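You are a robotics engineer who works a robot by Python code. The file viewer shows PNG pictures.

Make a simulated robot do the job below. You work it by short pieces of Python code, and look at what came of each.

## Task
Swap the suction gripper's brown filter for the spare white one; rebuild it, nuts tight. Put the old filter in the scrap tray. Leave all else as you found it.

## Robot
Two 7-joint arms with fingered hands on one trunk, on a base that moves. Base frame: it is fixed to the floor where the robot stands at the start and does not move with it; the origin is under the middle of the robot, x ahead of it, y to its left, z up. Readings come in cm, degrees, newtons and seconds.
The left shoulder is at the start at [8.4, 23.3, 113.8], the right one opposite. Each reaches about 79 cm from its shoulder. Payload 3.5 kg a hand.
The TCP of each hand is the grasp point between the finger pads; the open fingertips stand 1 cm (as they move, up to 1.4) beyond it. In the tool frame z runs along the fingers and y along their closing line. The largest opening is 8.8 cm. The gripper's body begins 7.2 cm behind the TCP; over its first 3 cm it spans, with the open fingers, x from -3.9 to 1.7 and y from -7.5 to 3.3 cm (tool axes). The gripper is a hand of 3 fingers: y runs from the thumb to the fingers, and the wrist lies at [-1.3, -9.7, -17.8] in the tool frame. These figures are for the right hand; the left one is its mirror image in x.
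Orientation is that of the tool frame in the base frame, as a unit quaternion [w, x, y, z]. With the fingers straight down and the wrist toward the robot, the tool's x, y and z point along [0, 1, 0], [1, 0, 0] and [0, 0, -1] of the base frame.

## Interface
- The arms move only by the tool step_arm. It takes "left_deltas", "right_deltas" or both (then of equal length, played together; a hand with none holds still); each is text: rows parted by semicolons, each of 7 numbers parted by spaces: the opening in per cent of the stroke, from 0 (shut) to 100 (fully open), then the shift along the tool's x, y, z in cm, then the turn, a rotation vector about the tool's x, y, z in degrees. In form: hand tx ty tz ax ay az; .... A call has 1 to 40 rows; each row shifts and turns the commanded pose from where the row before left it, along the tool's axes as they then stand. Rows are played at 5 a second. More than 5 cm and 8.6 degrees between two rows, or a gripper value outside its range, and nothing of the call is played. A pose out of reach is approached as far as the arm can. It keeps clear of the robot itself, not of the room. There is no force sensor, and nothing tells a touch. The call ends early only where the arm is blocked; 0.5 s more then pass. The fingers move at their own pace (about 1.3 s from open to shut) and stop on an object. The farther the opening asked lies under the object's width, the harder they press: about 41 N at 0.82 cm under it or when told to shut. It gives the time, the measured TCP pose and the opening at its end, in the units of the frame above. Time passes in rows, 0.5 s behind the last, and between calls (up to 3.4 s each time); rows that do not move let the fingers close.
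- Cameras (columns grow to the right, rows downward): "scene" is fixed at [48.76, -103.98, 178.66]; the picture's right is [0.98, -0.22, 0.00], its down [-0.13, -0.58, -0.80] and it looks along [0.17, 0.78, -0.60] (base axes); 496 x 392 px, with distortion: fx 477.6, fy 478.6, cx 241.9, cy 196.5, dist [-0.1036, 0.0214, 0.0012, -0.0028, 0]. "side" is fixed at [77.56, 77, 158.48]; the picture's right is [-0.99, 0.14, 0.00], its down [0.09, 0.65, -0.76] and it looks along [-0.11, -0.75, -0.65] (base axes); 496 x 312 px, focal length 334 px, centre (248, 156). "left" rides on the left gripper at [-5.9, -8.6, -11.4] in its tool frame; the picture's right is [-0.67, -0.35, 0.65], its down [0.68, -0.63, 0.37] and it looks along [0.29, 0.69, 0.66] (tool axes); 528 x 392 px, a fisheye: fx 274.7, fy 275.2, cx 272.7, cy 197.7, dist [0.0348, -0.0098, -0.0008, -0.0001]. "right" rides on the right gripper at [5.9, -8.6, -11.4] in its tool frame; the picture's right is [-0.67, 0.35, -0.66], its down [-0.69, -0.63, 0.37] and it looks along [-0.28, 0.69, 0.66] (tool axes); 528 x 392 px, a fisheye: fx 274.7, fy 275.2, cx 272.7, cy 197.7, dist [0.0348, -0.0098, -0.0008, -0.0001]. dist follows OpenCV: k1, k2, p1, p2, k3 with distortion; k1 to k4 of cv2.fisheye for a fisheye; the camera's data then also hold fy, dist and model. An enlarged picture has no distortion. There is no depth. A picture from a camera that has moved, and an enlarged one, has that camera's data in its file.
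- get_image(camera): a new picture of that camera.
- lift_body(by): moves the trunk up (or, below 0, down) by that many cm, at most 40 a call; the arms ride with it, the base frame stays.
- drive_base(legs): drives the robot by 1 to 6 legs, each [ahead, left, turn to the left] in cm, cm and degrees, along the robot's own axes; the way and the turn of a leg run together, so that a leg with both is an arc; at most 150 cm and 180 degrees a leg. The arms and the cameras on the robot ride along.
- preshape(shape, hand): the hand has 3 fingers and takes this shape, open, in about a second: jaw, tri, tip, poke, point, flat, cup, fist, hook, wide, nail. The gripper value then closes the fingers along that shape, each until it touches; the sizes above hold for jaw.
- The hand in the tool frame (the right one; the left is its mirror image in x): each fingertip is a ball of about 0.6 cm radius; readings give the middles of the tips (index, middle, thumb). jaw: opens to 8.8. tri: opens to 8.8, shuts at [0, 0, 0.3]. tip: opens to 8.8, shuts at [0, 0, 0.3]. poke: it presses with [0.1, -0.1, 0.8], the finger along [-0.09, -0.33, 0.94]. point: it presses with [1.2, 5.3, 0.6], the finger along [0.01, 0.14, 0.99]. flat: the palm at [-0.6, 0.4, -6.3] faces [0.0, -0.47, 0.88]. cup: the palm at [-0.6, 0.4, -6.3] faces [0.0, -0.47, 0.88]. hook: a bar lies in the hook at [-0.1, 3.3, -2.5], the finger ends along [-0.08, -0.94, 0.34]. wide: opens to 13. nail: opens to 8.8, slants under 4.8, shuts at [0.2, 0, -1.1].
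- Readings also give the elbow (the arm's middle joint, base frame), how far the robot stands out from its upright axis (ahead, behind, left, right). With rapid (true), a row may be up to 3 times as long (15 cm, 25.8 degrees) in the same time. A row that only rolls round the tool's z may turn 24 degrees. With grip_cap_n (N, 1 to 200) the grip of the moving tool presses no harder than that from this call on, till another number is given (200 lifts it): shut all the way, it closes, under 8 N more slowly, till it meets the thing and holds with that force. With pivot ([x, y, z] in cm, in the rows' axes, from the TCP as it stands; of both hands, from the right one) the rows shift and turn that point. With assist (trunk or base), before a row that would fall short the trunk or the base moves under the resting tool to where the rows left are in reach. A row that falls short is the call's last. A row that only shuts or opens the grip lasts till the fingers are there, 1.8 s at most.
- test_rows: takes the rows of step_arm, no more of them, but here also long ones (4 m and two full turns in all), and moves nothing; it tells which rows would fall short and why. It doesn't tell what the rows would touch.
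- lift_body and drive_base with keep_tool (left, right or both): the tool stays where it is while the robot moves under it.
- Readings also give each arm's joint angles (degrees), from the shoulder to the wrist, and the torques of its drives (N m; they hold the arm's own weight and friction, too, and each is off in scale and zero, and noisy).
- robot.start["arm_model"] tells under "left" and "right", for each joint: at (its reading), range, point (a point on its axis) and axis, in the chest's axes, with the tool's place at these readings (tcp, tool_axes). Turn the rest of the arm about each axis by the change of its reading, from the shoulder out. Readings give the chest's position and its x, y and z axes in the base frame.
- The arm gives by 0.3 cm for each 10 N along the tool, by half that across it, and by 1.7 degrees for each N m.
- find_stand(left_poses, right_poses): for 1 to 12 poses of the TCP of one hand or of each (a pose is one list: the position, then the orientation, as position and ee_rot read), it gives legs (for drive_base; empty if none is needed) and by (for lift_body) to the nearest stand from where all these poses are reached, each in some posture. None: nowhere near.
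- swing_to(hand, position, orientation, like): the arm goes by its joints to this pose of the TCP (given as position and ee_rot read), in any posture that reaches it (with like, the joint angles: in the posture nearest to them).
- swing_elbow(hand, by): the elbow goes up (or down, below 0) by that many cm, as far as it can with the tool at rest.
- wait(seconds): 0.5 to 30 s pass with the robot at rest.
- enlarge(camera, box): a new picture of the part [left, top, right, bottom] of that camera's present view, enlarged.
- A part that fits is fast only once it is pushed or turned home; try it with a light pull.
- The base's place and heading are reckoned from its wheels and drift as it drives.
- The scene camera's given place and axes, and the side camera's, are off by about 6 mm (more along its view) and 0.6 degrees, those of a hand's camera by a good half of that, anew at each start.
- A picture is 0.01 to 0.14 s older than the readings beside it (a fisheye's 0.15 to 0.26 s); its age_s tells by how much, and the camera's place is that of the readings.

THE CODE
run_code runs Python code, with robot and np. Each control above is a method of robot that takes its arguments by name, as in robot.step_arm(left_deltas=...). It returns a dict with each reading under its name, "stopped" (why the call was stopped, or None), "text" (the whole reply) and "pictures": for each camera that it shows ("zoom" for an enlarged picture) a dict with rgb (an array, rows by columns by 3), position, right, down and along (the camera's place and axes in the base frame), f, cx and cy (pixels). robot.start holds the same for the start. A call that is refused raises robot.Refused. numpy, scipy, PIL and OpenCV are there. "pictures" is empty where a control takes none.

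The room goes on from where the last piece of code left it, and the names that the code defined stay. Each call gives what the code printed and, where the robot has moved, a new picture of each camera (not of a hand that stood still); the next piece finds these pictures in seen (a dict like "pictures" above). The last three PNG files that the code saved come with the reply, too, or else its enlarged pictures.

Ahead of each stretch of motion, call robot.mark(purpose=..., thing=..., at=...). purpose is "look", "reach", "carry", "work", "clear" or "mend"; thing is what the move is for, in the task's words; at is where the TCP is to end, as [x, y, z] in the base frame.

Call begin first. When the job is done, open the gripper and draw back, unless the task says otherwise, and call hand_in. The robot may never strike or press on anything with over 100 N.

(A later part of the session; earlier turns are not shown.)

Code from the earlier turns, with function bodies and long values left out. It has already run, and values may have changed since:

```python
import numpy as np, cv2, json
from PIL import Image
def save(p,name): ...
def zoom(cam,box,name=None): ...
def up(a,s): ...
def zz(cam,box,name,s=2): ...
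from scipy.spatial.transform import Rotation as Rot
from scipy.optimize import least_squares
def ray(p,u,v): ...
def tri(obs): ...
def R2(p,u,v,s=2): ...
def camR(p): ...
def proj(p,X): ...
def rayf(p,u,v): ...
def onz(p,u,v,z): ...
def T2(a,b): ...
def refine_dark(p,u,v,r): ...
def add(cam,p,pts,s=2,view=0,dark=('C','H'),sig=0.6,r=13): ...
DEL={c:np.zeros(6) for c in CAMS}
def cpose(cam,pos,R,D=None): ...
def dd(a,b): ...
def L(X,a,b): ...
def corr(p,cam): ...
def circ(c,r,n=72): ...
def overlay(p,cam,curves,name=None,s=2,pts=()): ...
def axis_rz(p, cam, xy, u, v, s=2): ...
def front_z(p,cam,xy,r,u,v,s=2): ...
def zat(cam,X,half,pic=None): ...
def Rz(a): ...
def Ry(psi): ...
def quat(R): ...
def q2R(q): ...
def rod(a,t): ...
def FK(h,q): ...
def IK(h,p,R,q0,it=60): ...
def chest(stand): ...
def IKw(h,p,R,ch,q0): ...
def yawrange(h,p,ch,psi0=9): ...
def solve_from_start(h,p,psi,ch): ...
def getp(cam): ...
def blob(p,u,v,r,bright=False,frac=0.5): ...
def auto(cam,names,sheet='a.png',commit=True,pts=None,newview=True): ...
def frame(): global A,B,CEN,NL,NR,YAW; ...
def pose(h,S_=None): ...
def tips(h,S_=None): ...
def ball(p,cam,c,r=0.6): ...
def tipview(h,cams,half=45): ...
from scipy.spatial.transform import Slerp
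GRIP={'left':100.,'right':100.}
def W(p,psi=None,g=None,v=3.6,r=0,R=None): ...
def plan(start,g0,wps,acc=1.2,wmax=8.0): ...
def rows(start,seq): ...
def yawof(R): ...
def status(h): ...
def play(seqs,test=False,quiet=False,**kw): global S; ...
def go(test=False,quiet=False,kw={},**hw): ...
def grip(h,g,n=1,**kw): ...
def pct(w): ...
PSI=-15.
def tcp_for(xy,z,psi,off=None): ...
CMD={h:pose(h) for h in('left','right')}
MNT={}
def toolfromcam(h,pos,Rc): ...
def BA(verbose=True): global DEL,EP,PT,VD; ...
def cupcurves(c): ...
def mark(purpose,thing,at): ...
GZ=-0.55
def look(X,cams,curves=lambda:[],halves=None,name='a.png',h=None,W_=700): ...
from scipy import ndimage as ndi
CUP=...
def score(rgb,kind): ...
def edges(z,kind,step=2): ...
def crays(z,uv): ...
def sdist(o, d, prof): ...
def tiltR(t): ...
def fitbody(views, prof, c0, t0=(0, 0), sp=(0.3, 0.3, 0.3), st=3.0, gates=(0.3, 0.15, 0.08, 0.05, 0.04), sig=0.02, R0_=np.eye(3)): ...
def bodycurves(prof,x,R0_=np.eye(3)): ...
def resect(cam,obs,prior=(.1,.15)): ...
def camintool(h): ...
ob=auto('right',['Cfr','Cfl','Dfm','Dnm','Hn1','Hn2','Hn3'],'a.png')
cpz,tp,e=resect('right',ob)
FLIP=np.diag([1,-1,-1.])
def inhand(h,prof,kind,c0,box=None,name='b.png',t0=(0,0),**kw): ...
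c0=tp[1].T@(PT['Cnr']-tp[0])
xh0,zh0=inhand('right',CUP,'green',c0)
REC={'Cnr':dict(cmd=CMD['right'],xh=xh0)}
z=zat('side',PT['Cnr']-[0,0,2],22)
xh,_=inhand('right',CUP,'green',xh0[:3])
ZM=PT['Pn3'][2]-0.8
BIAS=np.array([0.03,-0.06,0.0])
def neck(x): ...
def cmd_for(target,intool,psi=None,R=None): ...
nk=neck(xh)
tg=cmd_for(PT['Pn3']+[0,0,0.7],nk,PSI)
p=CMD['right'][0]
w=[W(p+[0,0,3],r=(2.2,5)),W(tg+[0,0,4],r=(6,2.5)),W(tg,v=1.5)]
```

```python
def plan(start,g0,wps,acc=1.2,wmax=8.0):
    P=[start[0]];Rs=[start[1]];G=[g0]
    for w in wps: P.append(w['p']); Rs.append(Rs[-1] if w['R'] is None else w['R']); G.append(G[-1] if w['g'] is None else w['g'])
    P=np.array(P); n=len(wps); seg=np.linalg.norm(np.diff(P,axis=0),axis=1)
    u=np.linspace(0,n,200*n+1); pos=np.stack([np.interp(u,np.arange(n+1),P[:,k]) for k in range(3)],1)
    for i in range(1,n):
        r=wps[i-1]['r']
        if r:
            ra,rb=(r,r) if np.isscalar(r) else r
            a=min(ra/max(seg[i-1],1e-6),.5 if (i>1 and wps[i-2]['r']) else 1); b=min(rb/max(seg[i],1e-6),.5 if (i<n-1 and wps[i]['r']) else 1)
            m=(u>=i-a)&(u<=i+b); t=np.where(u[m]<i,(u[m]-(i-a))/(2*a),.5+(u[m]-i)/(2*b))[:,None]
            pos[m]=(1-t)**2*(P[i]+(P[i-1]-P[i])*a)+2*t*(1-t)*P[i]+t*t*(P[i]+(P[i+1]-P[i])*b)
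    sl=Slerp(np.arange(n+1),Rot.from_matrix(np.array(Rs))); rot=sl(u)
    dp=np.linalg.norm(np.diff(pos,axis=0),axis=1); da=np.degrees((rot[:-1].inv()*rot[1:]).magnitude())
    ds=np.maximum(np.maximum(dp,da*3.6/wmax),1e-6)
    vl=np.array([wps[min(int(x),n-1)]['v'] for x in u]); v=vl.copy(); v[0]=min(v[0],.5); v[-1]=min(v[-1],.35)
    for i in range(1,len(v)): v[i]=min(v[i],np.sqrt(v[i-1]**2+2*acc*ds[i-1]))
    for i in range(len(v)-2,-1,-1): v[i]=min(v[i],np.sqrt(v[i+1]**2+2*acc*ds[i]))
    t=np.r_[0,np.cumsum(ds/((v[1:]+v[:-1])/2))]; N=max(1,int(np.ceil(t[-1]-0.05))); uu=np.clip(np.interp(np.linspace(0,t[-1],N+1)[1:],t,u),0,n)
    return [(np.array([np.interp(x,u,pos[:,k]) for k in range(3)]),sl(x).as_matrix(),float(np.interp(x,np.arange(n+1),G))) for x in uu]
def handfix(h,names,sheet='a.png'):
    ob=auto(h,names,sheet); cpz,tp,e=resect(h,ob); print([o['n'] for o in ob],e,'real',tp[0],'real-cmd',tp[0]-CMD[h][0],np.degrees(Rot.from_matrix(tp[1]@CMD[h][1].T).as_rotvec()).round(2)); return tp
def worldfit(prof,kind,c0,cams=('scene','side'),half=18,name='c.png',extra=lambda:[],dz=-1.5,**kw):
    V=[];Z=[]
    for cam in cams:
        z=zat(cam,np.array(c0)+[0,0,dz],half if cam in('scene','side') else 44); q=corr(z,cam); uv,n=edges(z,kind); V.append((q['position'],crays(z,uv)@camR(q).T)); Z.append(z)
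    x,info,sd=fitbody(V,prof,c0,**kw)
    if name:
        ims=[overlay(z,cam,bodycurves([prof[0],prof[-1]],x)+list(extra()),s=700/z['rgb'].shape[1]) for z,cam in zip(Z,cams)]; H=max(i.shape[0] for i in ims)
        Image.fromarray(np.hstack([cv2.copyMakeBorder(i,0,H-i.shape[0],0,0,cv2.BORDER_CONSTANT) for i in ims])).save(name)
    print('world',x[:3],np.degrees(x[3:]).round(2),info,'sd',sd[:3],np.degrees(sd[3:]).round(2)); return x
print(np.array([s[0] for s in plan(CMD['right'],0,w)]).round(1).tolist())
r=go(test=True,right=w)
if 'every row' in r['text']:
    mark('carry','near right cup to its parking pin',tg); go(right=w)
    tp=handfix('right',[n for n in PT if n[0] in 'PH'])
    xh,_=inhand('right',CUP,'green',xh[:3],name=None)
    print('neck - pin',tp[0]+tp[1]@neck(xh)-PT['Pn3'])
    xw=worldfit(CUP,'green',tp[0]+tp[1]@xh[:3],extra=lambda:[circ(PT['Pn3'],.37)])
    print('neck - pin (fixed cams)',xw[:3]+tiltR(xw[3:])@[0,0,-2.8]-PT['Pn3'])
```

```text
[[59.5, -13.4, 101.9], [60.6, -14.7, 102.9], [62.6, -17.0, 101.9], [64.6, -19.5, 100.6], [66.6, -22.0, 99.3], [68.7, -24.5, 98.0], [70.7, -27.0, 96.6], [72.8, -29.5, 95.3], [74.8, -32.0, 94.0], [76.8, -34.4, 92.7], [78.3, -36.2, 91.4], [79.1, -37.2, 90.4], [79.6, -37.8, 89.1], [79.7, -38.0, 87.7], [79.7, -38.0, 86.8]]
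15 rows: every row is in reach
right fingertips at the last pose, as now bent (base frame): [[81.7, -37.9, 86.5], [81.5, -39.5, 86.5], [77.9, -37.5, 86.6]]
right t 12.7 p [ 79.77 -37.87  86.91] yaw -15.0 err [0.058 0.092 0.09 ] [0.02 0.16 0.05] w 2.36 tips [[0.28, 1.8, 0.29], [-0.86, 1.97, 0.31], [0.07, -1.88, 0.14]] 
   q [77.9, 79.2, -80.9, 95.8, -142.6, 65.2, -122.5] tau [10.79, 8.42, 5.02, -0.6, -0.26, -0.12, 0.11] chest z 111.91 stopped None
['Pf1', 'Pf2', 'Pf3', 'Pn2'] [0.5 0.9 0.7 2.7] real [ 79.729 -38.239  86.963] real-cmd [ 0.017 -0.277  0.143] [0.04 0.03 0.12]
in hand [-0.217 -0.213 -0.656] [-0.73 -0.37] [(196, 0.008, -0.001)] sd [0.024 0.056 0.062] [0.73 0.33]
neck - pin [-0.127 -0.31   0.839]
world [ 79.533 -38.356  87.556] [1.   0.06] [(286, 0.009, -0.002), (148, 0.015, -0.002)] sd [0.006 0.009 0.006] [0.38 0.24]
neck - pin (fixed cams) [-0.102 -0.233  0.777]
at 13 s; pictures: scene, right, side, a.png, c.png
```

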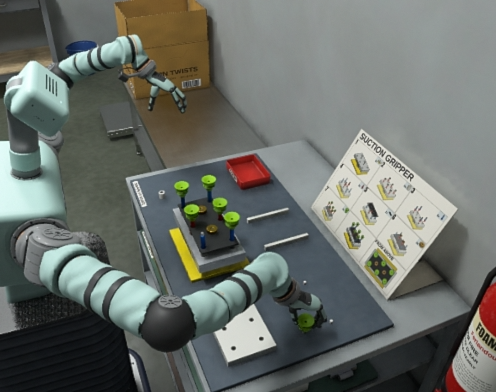

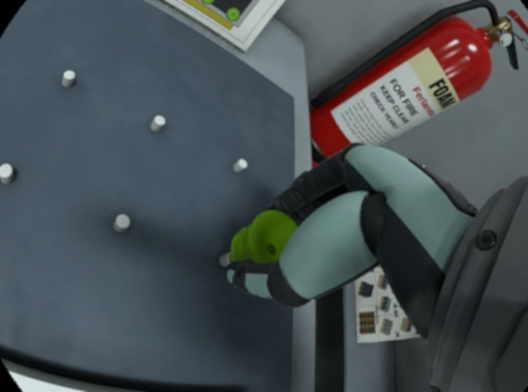

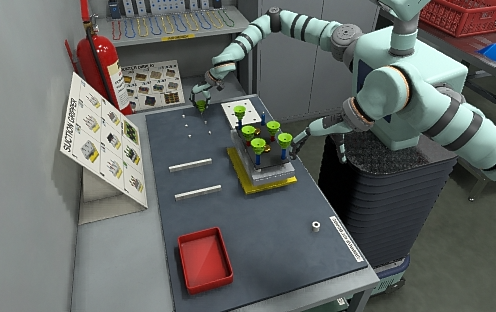

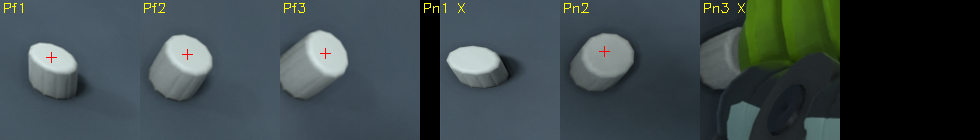

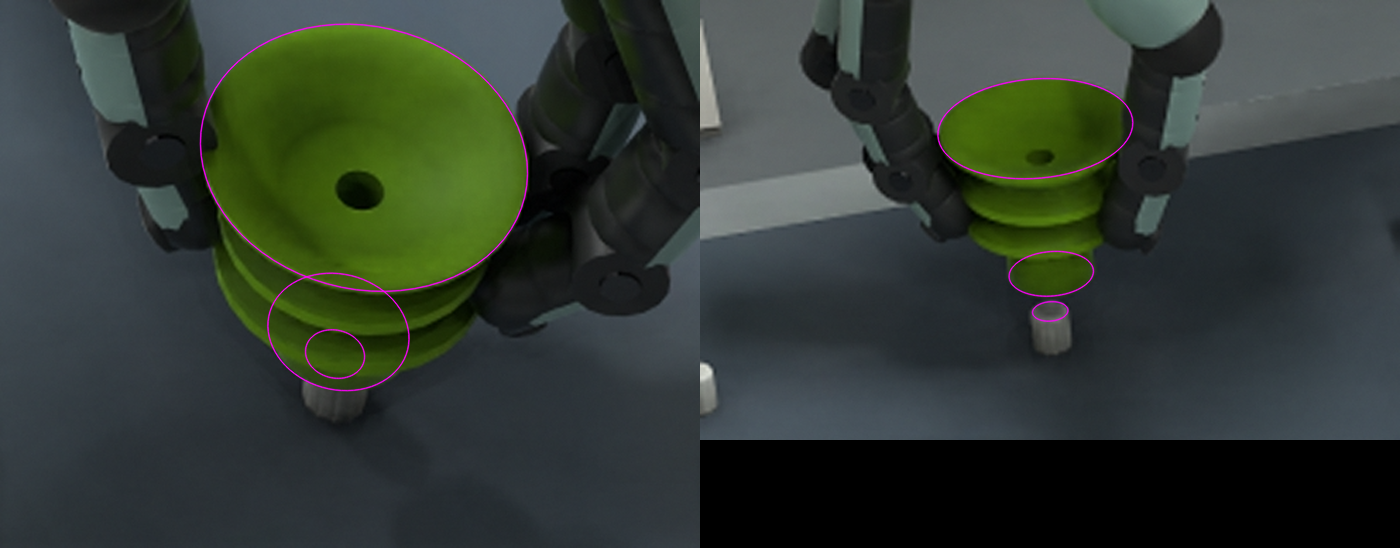

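```python
def neckw(x): return x[:3]+tiltR(x[3:])@[0,0,-2.8]
d=neckw(xw)-PT['Pn3']; p=CMD['right'][0]
tg=p-d-[0,0,0.78]; mark('carry','near right cup onto its parking pin',tg)
go(right=[W([tg[0],tg[1],p[2]-0.3],v=.5),W(tg,v=.5)])
xw=worldfit(CUP,'green',PT['Pn3']+[0,0,2.0],extra=lambda:[circ(PT['Pn3'],.37)])
print('neck - pin (fixed cams)',neckw(xw)-PT['Pn3'])
xh,_=inhand('right',CUP,'green',xh[:3],name=None)
```

```text
right t 14.0 p [ 79.96 -37.51  85.49] yaw -14.9 err [0.146 0.22  0.227] [ 0.16 -0.02  0.14] w 2.47 tips [[0.28, 1.8, 0.29], [-0.89, 2.09, 0.3], [-0.27, -1.89, 0.19]] 
   q [76.4, 77.8, -81.1, 95.0, -144.0, 63.9, -120.7] tau [8.22, 11.47, 3.66, -1.01, -0.19, 0.6, 0.06] chest z 111.88 stopped None
world [ 79.666 -38.251  86.103] [3.   0.62] [(259, 0.009, -0.003), (138, 0.013, -0.003)] sd [0.007 0.008 0.006] [0.41 0.27]
neck - pin (fixed cams) [ 0.004 -0.029 -0.673]
in hand [-0.45  -0.121 -0.692] [-0.04 -2.24] [(200, 0.006, -0.001)] sd [0.022 0.051 0.052] [0.64 0.35]
at 14 s; pictures: scene, right, side, c.png
```

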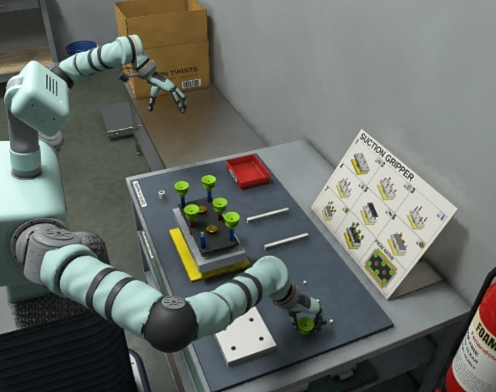

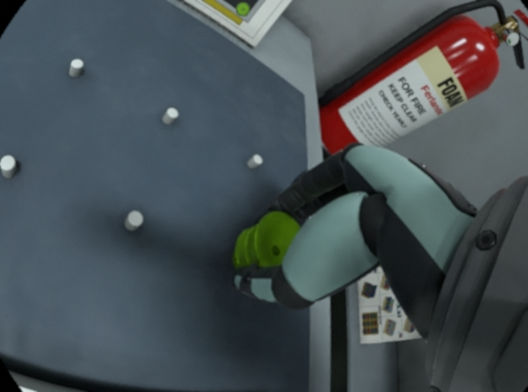

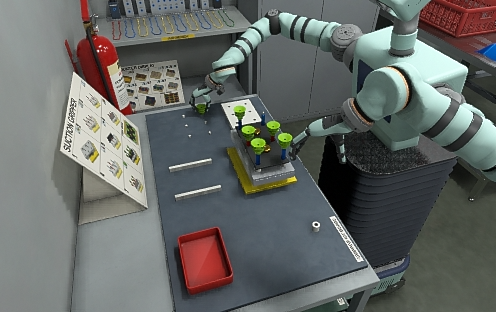

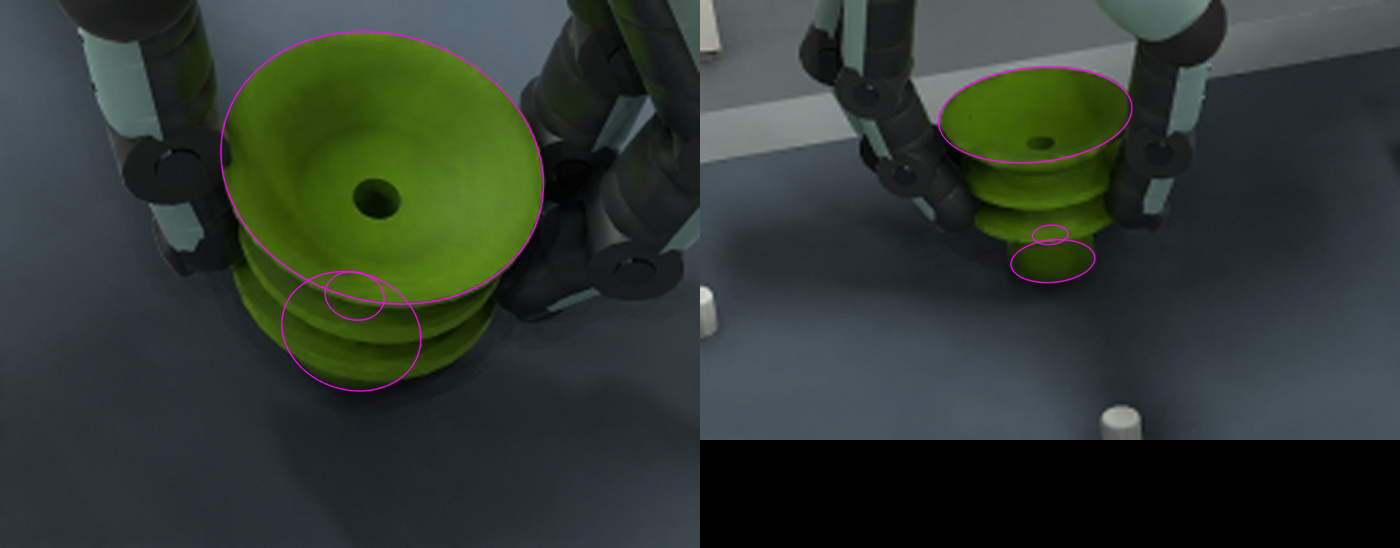

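```python
OPEN=pct(5.4); OFF=np.array([-0.15,-0.08,0]); BIAS_A=np.array([0.03,-0.08,0.0]); BIAS_P=np.array([0.08,-0.2,0.12])
def hold(h,g,n=1): return [(CMD[h][0],CMD[h][1],g)]*n
def chain(h,*parts):
    # parts: lists of waypoints, or a number (a row that only works the grip)
    seq=[]; st=CMD[h]; g=GRIP[h]
    for pt_ in parts:
        if isinstance(pt_,list): seq+=plan(st,g,pt_)
        else: seq.append((st[0],st[1],float(pt_)))
        st=(seq[-1][0],seq[-1][1]); g=seq[-1][2]
    return seq
def fetch_cup(n,label,cap=15,zover=104.5):
    p=CMD['right'][0]; mark('clear','parked cup',p+[0,0,3]); play({'right':hold('right',OPEN)},quiet=True)
    tg=tcp_for(PT[n],PT[n][2]+GZ+0.05,PSI)-BIAS_A; top=np.array([tg[0],tg[1],zover]); mark('reach',label,tg)
    u=(p-top)*[1,1,0]; u/=np.linalg.norm(u)
    seq=chain('right',[W(p+[0,0,5.5],r=(3,5)),W(top+u*7,r=(6,3.5)),W(top,r=(3.5,2)),W(tg,v=1.6)],0)
    play({'right':seq},grip_cap_n=cap)
    xh,_=inhand('right',CUP,'green',[-.15,-.08,-.62],name=None); REC[n]=dict(cmd=CMD['right'],xh=xh); return xh
xh=fetch_cup('Cfr','far right suction cup')
PARK={}
PARK['Cnr']=worldfit(CUP,'green',PT['Pn3']+[0,0,2.0],extra=lambda:[circ(PT['Pn3'],.37)]); print(neckw(PARK['Cnr'])-PT['Pn3'])
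look(PT['Cfr'],['right','side'],lambda:cupcurves(PT['Cfr']),name='a.png')
```

```text
right t 20.5 p [ 67.52 -12.01  99.58] yaw -15.0 err [ 0.053 -0.003 -0.064] [ 0.   -0.    0.05] w 2.69 tips [[0.54, 1.9, 0.28], [-1.03, 2.0, 0.4], [-0.06, -1.94, 0.21]] 
   q [108.1, 54.9, -83.7, 115.6, -148.7, 112.2, -108.2] tau [11.59, 3.57, 4.94, -0.74, 0.07, 0.1, 0.11] chest z 111.84 stopped None
in hand [-0.085 -0.198 -0.528] [-0.41  0.21] [(221, 0.005, -0.0)] sd [0.019 0.046 0.049] [0.62 0.33]
world [ 79.663 -38.076  86.002] [0.06 0.18] [(300, 0.011, -0.004), (184, 0.016, 0.001)] sd [0.006 0.01  0.007] [0.51 0.32]
[ 0.022  0.001 -0.778]
at 20 s; pictures: scene, right, side, c.png, a.png
```

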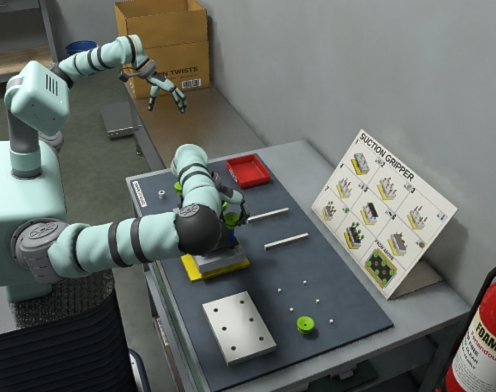

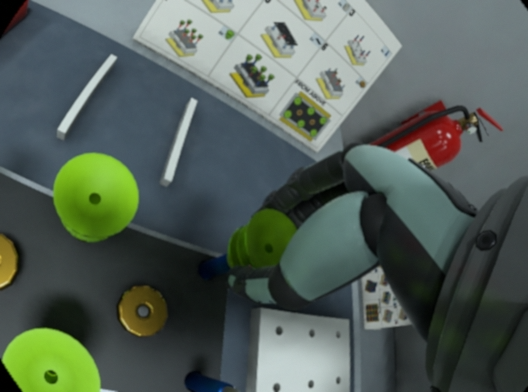

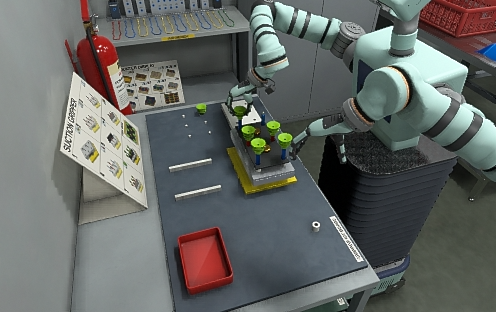

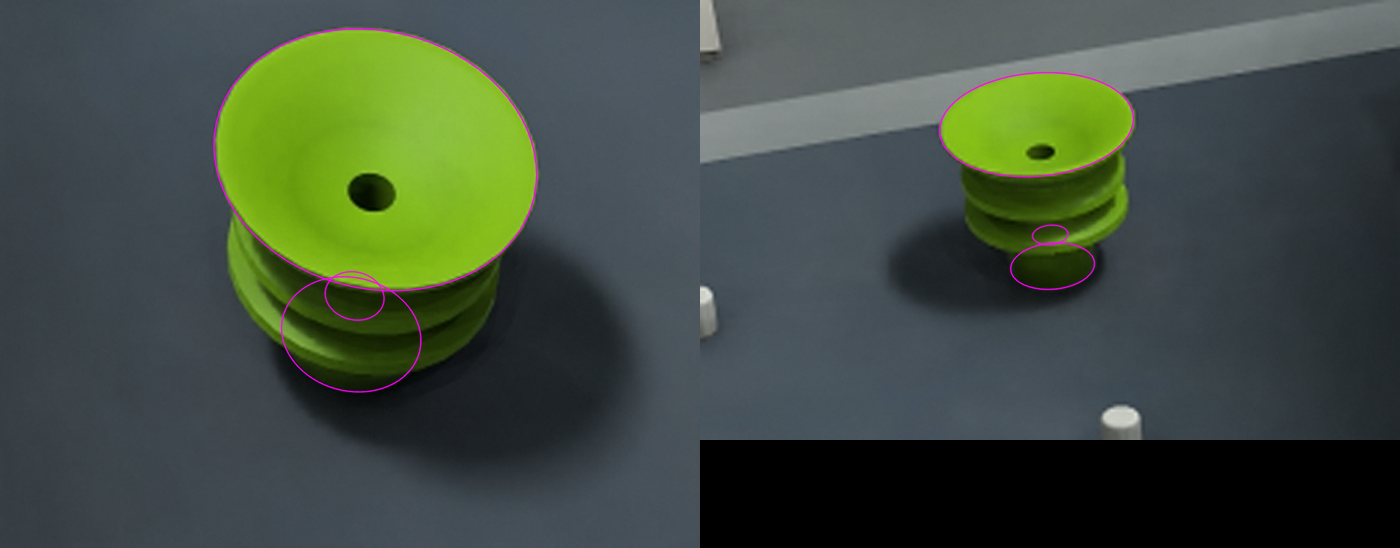

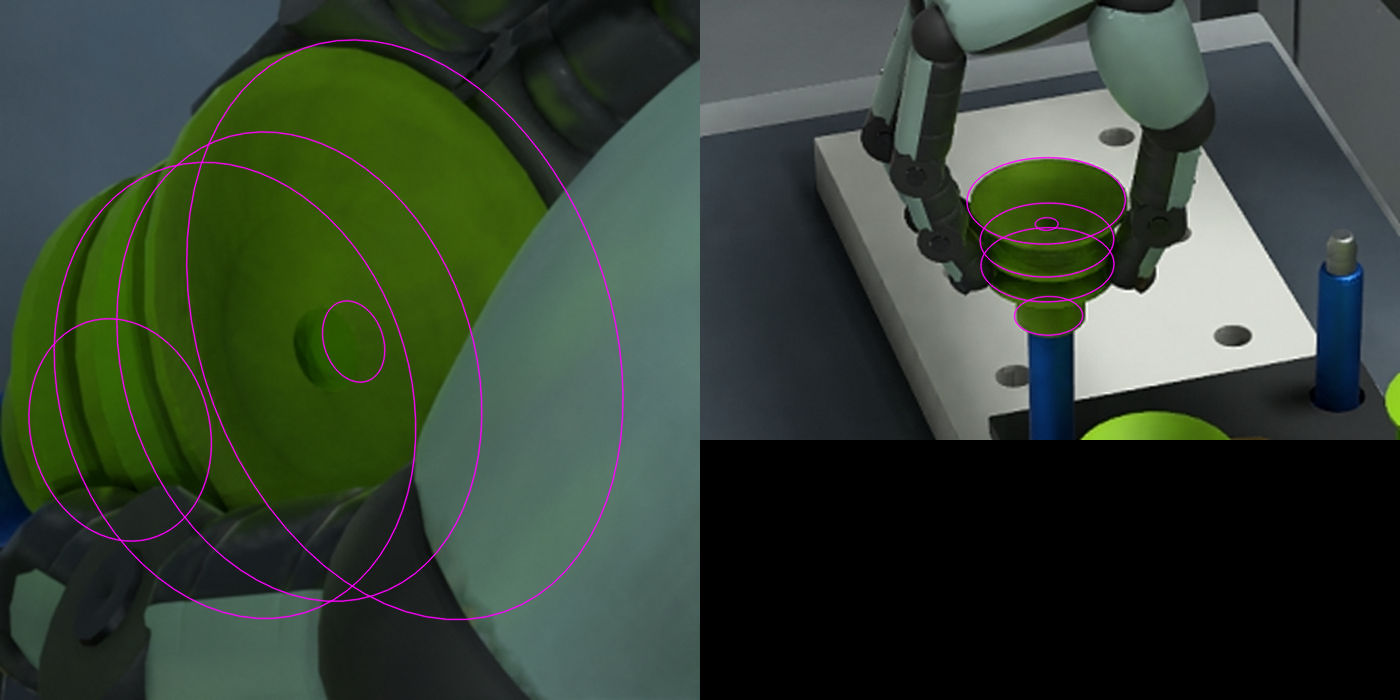

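```python
def carry_cup(n,pin,label,check=False,zover=104.0):
    global xh,xw
    p=CMD['right'][0]; mark('work','pull '+label+' off its stem',p+[0,0,1.3]); first=[W(p+[0,0,1.3],v=.45)]
    if check:
        go(right=first); x2,_=inhand('right',CUP,'green',xh[:3],name=None); first=[]
        if np.linalg.norm(x2[:3]-xh[:3])>0.25: print('moved in hand'); return
        xh=x2
    tg=PT[pin]+[0,0,0.6]-Ry(PSI)@neck(xh)-BIAS_P; top=np.array([p[0],p[1],zover]); u=(tg-top)*[1,1,0]; u/=np.linalg.norm(u)
    mark('carry',label+' to its parking pin',tg)
    go(right=first+[W(top,r=(2.,3)),W(top+u*7,r=(3,6)),W(tg+[0,0,5],r=(6,2.5)),W(tg,v=1.5)])
    xh,_=inhand('right',CUP,'green',xh[:3],name=None)
    xw=worldfit(CUP,'green',CMD['right'][0]+BIAS_P+CMD['right'][1]@xh[:3],extra=lambda:[circ(PT[pin],.37)])
    print('neck - pin',neckw(xw)-PT[pin],'real-cmd',xw[:3]-CMD['right'][1]@xh[:3]-CMD['right'][0])
carry_cup('Cfr','Pf3','far right cup',check=True,zover=103.0)
```

```text
right t 22.3 p [ 67.41 -12.03 100.96] yaw -15.0 err [-0.057 -0.023  0.016] [0.04 0.32 0.05] w 2.56 tips [[0.48, 1.81, 0.44], [-1.01, 1.85, 0.4], [0.0, -2.17, 0.18]] 
   q [109.6, 55.5, -83.2, 115.0, -147.1, 112.7, -109.8] tau [11.12, 5.35, 4.84, -1.71, -0.39, -0.12, 0.1] chest z 111.84 stopped None
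in hand [-0.112 -0.236 -0.49 ] [-0.12 -1.32] [(221, 0.006, -0.0)] sd [0.019 0.046 0.049] [0.63 0.33]
right t 26.3 p [ 87.38 -36.61  86.8 ] yaw -15.0 err [0.166 0.058 0.028] [0.04 0.32 0.05] w 2.47 tips [[0.48, 1.81, 0.44], [-0.85, 1.88, 0.33], [0.09, -2.06, 0.2]] 
   q [79.1, 65.1, -77.8, 71.5, -136.1, 62.7, -135.3] tau [13.02, 10.16, 4.81, -0.04, -0.27, -0.13, 0.14] chest z 112.19 stopped None
in hand [-0.059 -0.253 -0.483] [-0.47 -0.11] [(218, 0.009, -0.001)] sd [0.019 0.047 0.049] [0.63 0.36]
world [ 86.955 -36.996  87.21 ] [0.65 0.38] [(257, 0.008, -0.003), (157, 0.014, -0.001)] sd [0.007 0.009 0.006] [0.36 0.26]
neck - pin [-0.123 -0.111  0.427] real-cmd [ 0.002 -0.337 -0.046]
at 26 s; pictures: scene, right, side, c.png
```

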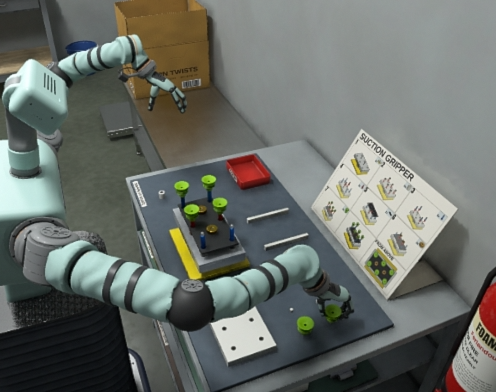

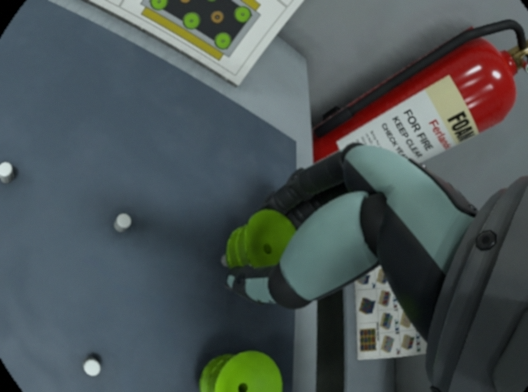

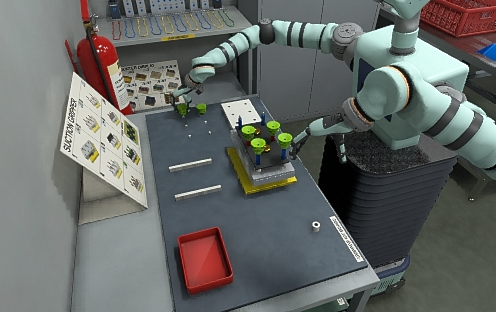

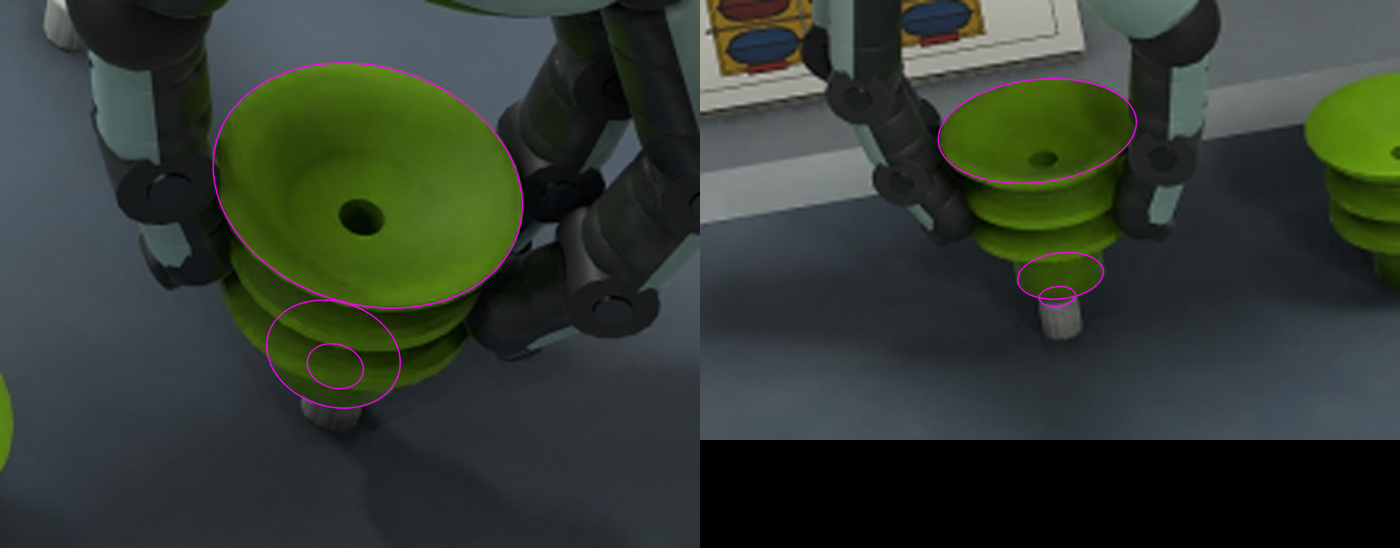

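```python
def set_cup(n,pin,label):
    global xw
    d=neckw(xw)-PT[pin]; p=CMD['right'][0]; tg=p-d-[0,0,0.68]; mark('carry',label+' onto its parking pin',tg)
    go(right=[W([tg[0],tg[1],p[2]-max(d[2]-0.25,0.1)],v=.5),W(tg,v=.5)],quiet=True)
    xw=worldfit(CUP,'green',PT[pin]+[0,0,2.1],name='b.png',extra=lambda:[circ(PT[pin],.37)]); d=neckw(xw)-PT[pin]; print('set: neck - pin',d)
    return d[2]<-0.5 and np.hypot(*d[:2])<0.15 and np.degrees(np.hypot(*xw[3:]))<6
def parked(n,pin):
    PARK[n]=worldfit(CUP,'green',PT[pin]+[0,0,2.0],name='a.png',extra=lambda:[circ(PT[pin],.37)]); print('parked',n,neckw(PARK[n])-PT[pin])
BIAS_P=np.array([0.04,-0.25,0.03])
if set_cup('Cfr','Pf3','far right cup'):
    xh=fetch_cup('Dnm','near middle suction cup',zover=103.0); parked('Cfr','Pf3')
```

```text
world [ 87.075 -36.874  86.201] [0.02 0.55] [(264, 0.01, -0.004), (148, 0.015, -0.003)] sd [0.007 0.009 0.006] [0.39 0.27]
set: neck - pin [-0.011 -0.019 -0.582]
right t 35.5 p [58.11 -4.38 97.72] yaw -14.8 err [-0.006  0.034 -0.127] [-0.14  0.18  0.21] w 2.6 tips [[0.54, 1.95, 0.26], [-1.02, 1.99, 0.32], [0.02, -1.99, 0.15]] 
   q [114.8, 37.9, -88.0, 119.9, -146.3, 118.3, -90.2] tau [10.09, 6.23, 3.94, -1.28, 0.08, 0.38, 0.08] chest z 112.46 stopped None
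in hand [-0.103 -0.161 -0.563] [-0.55 -0.14] [(223, 0.005, -0.0)] sd [0.019 0.047 0.049] [0.62 0.33]
world [ 87.048 -36.906  85.999] [0.05 0.03] [(287, 0.011, -0.003), (205, 0.013, -0.0)] sd [0.006 0.009 0.007] [0.46 0.29]
parked Cfr [-0.013 -0.049 -0.784]
at 35 s; pictures: scene, right, side, b.png, a.png
```

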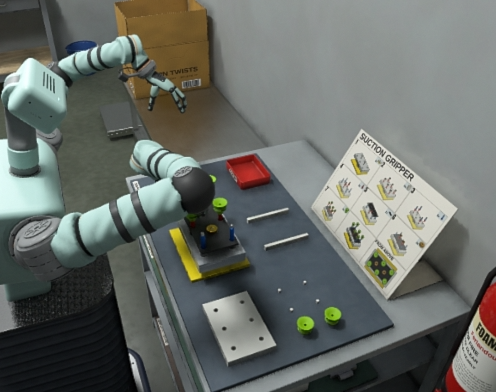

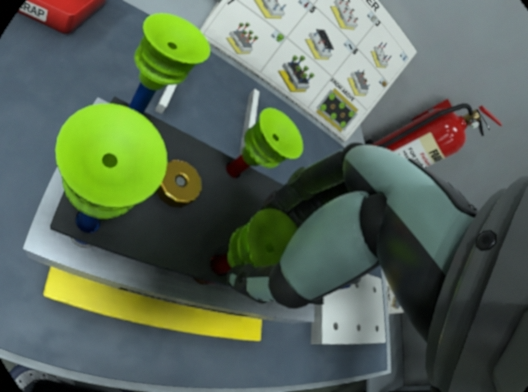

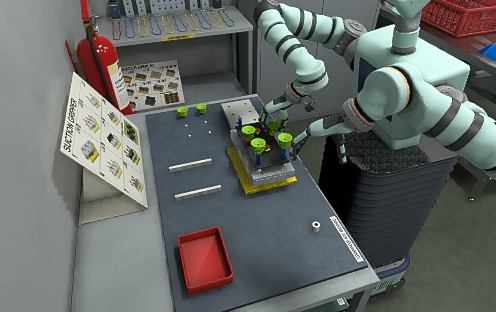

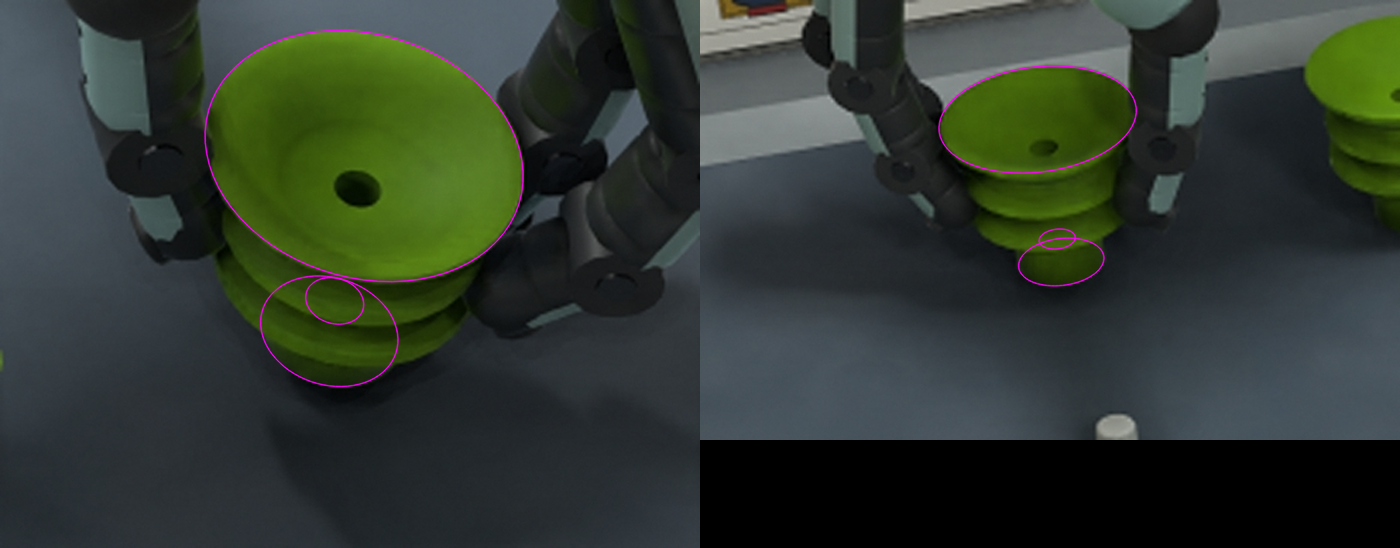

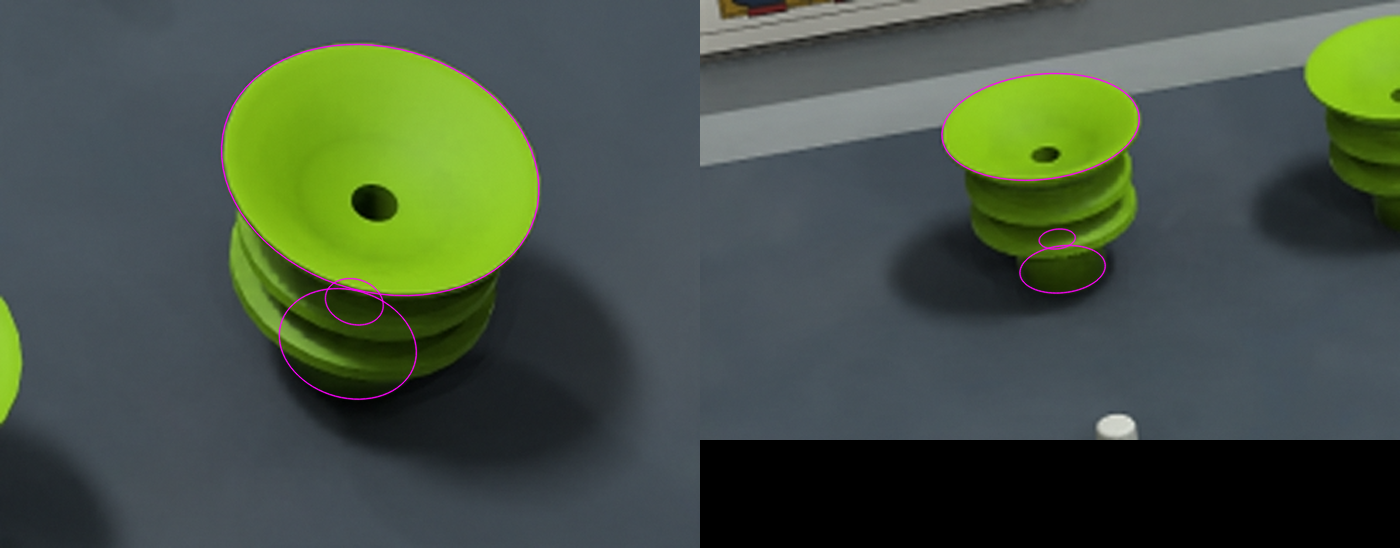

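```python
CUPS=['Cnr','Cfr','Dnm','Dfm','Cnl','Cfl']; PIN=dict(Cnr='Pn3',Cfr='Pf3',Dnm='Pn2',Dfm='Pf2',Cnl='Pn1',Cfl='Pf1')
WHERE={n:'stem' for n in CUPS}; WHERE.update(Cnr='pin',Cfr='pin')
def obstacles(skip=None):
    O=[]
    for n in CUPS:
        if n==skip: continue
        O.append((n+' stem',PT[n][:2],0.6,PT[n][2]-1.35))
        if WHERE[n]=='stem': O.append((n,PT[n][:2],2.0,PT[n][2]+.71))
        elif WHERE[n]=='pin': O.append((n+' parked',PT[PIN[n]][:2],2.0,86.72))
    return O
def handspheres(w,h='right',cup=False):
    a=w/2+.6; sl=np.clip((6.2-w)*0.13,-.15,.75)
    L_=[([.5,a,.45],.7),([-.9,a,.45],.7),([0,-a,.45],.7)]
    for x0,x1 in((.5,1.1),(-.9,-1.5)):
        L_+=[([x0+(x1-x0)*.2,a+sl*1.4,-1.3],.75),([x0+(x1-x0)*.5,a+sl*2.2,-3.5],.85),([x1,(a+sl*2.2+1.5)/2,-5.8],.85),([x1,1.5,-8],1.)]
    L_+=[([0,-a-sl*1.4,-1.5],.8),([0,-a*.45-2.3,-4.3],1.),([0,-3.6,-7],1.5),([5.9,-8.6,-11.4],2.5),([-1.3,-9.7,-17.8],5)]
    if cup: L_+=[([-.1,-.15,1.5],.95),([-.1,-.15,-.3],1.9)]
    C=np.array([l[0] for l in L_],float)
    if h=='left': C[:,0]*=-1
    return C,np.array([l[1] for l in L_])
def clearance(seq,O,h='right',cup=False,w=None):
    best=(99,); prev=(CMD[h][0],CMD[h][1],GRIP[h])
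    for i,s in enumerate(seq):
        for f in(.33,.67,1):
            p=prev[0]+(s[0]-prev[0])*f; C,r=handspheres(w if w is not None else max(s[2]*.088,2.5),h,cup); X=p+C@s[1].T
            for n,xy,R_,zt in O:
                dr=np.linalg.norm(X[:,:2]-xy,axis=1)-R_; dz=X[:,2]-zt; d=np.where((dr>0)&(dz>0),np.hypot(dr,dz),np.maximum(dr,dz))-r
                if d.min()<best[0]: best=(round(float(d.min()),2),n,i,int(d.argmin()))
        prev=s
    return best
def carry_cup(n,label,zover=103.0):
    global xh,xw
    pin=PIN[n]; p=CMD['right'][0]; tg=PT[pin]+[0,0,0.55]-Ry(PSI)@neck(xh)-BIAS_P; top=np.array([p[0],p[1],zover]); u=(tg-top)*[1,1,0]; D=np.linalg.norm(u); u/=D
    for lev in np.arange(7,D-6,2.):
        seq=plan(CMD['right'],0,[W(p+[0,0,1.3],v=.45),W(top,r=(2.,3)),W(top+u*lev,r=(4,6)),W(tg+[0,0,5.5],r=(6,2.5)),W(tg,v=1.5)]); c=clearance(seq,obstacles(n),cup=True)
        if c[0]>1.3: break
    print('clearance',c,lev); assert c[0]>1.0
    mark('carry',label+' off its stem to its parking pin',tg); play({'right':seq}); WHERE[n]='hand'
    xh,_=inhand('right',CUP,'green',xh[:3],name=None)
    xw=worldfit(CUP,'green',CMD['right'][0]+BIAS_P+CMD['right'][1]@xh[:3],extra=lambda:[circ(PT[pin],.37)])
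    print('neck - pin',neckw(xw)-PT[pin],'real-cmd',xw[:3]-CMD['right'][1]@xh[:3]-CMD['right'][0])
def fetch_cup(n,label,cap=15,zover=103.0):
    p=CMD['right'][0]; tg=tcp_for(PT[n],PT[n][2]+GZ,PSI)-BIAS_A; top=np.array([tg[0],tg[1],zover]); u=(p-top)*[1,1,0]; D=np.linalg.norm(u); u/=D
    for lev in np.arange(7,D-6,2.):
        seq=chain('right',OPEN,[W(p+[0,0,5.5],r=(3,5)),W(top+u*lev,r=(6,4)),W(top,r=(3.5,1.2)),W(tg,v=1.6)]); c=clearance(seq[2:-3],[o for o in obstacles(n)],w=5.4) if False else clearance(seq,[o for o in obstacles(n) if np.linalg.norm(o[1]-p[:2])>1],w=5.4)
        if c[0]>1.2: break
    print('clearance',c,lev); assert c[0]>0.9
    mark('clear','parked cup',p+[0,0,3]); play({'right':seq[:1]},quiet=True)
    mark('reach',label,tg); play({'right':seq[1:]+[(tg,seq[-1][1],0.)]},grip_cap_n=cap)
    xh,_=inhand('right',CUP,'green',[-.15,-.12,-.6],name=None); REC[n]=dict(cmd=CMD['right'],xh=xh); return xh
carry_cup('Dnm','near middle cup',zover=102.5)
```

```text
clearance (1.34, 'Cfr stem', 8, 17) 9.0
right t 39.7 p [ 78.46 -30.81  86.66] yaw -15.0 err [-0.181  0.037 -0.081] [0.04 0.32 0.05] w 2.58 tips [[0.48, 1.83, 0.27], [-1.02, 1.99, 0.32], [0.02, -1.99, 0.15]] 
   q [87.0, 72.2, -90.9, 99.8, -146.9, 70.8, -112.0] tau [11.1, 7.49, 5.04, 0.18, -0.36, -0.08, 0.15] chest z 112.18 stopped None
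in hand [-0.133 -0.17  -0.526] [-0.47 -0.67] [(210, 0.006, -0.0)] sd [0.019 0.047 0.049] [0.63 0.35]
world [ 78.341 -31.286  87.234] [1.3  0.44] [(260, 0.009, -0.003), (138, 0.016, -0.003)] sd [0.006 0.009 0.006] [0.4  0.23]
neck - pin [-0.206 -0.067  0.451] real-cmd [-0.101 -0.354 -0.032]
at 40 s; pictures: scene, right, side, c.png
```

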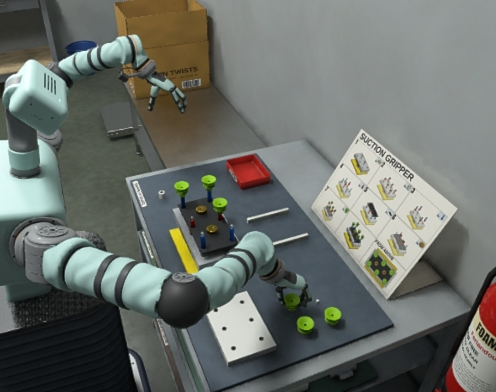

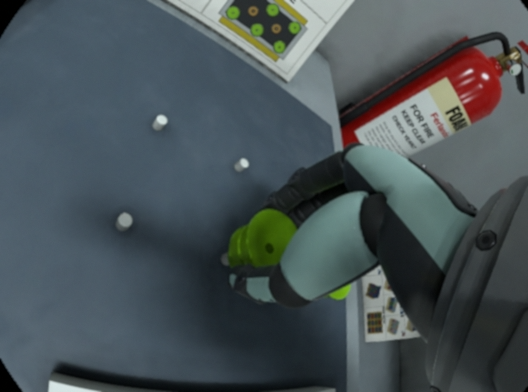

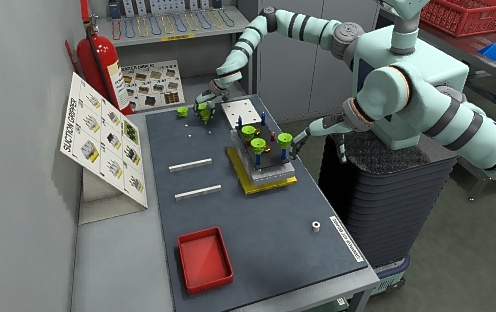

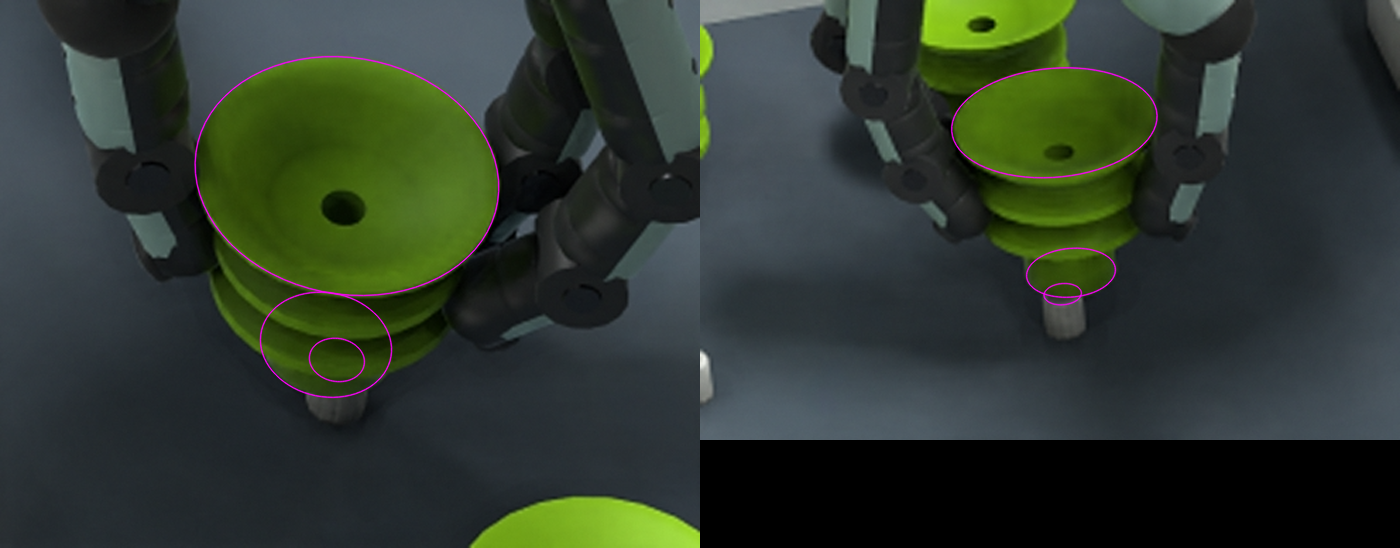

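```python
BIAS_P=np.array([-0.04,-0.3,0.0])
if set_cup('Dnm','Pn2','near middle cup'):
    WHERE['Dnm']='pin'
    xh=fetch_cup('Dfm','far middle suction cup',zover=102.); parked('Dnm','Pn2')
    if abs(xh[0]+.1)<.25 and abs(xh[2]+.6)<.25: carry_cup('Dfm','far middle cup',zover=102.)
```

```text
world [ 78.575 -31.24   86.164] [1.3  0.55] [(247, 0.01, -0.001), (147, 0.016, -0.004)] sd [0.006 0.01  0.006] [0.42 0.24]
set: neck - pin [ 0.022 -0.021 -0.618]
clearance (1.68, 'Cfr stem', 9, 2) 13.0
right t 48.3 p [66.04 -3.01 97.7 ] yaw -15.0 err [ 0.031  0.114 -0.095] [-0.14  0.18  0.05] w 2.52 tips [[0.61, 1.71, 0.36], [-0.88, 1.86, 0.39], [-0.04, -2.06, 0.22]] 
   q [114.3, 37.9, -90.0, 104.4, -143.9, 109.2, -99.5] tau [12.58, 6.43, 4.94, -0.81, -0.01, 0.24, 0.12] chest z 111.84 stopped None
in hand [-0.155 -0.259 -0.615] [-0.24  0.07] [(216, 0.006, 0.0)] sd [0.02  0.048 0.051] [0.64 0.33]
world [ 78.535 -31.208  86.002] [ 0.17 -0.07] [(291, 0.012, -0.003), (158, 0.015, 0.001)] sd [0.005 0.01  0.007] [0.48 0.28]
parked Dnm [ 0.012 -0.044 -0.782]
clearance (2.47, 'Cfr stem', 7, 2) 7.0
right t 53.1 p [ 86.28 -29.59  86.77] yaw -15.0 err [ 0.038 -0.037  0.051] [0.04 0.32 0.05] w 2.63 tips [[0.51, 1.72, 0.3], [-0.88, 1.86, 0.39], [-0.04, -2.06, 0.22]] 
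   q [87.6, 60.2, -88.3, 75.9, -137.9, 65.7, -123.9] tau [13.51, 7.28, 4.63, -1.07, -0.29, -0.05, 0.12] chest z 112.11 stopped None
in hand [-0.203 -0.274 -0.623] [-0.13 -1.15] [(214, 0.006, -0.001)] sd [0.02  0.048 0.051] [0.64 0.34]
world [ 86.02  -30.081  87.33 ] [1.7  0.35] [(262, 0.009, -0.002), (120, 0.014, -0.003)] sd [0.006 0.008 0.006] [0.38 0.22]
neck - pin [ 0.081 -0.056  0.547] real-cmd [ 0.095 -0.402 -0.011]
at 53 s; pictures: scene, right, side, b.png, a.png, c.png
```

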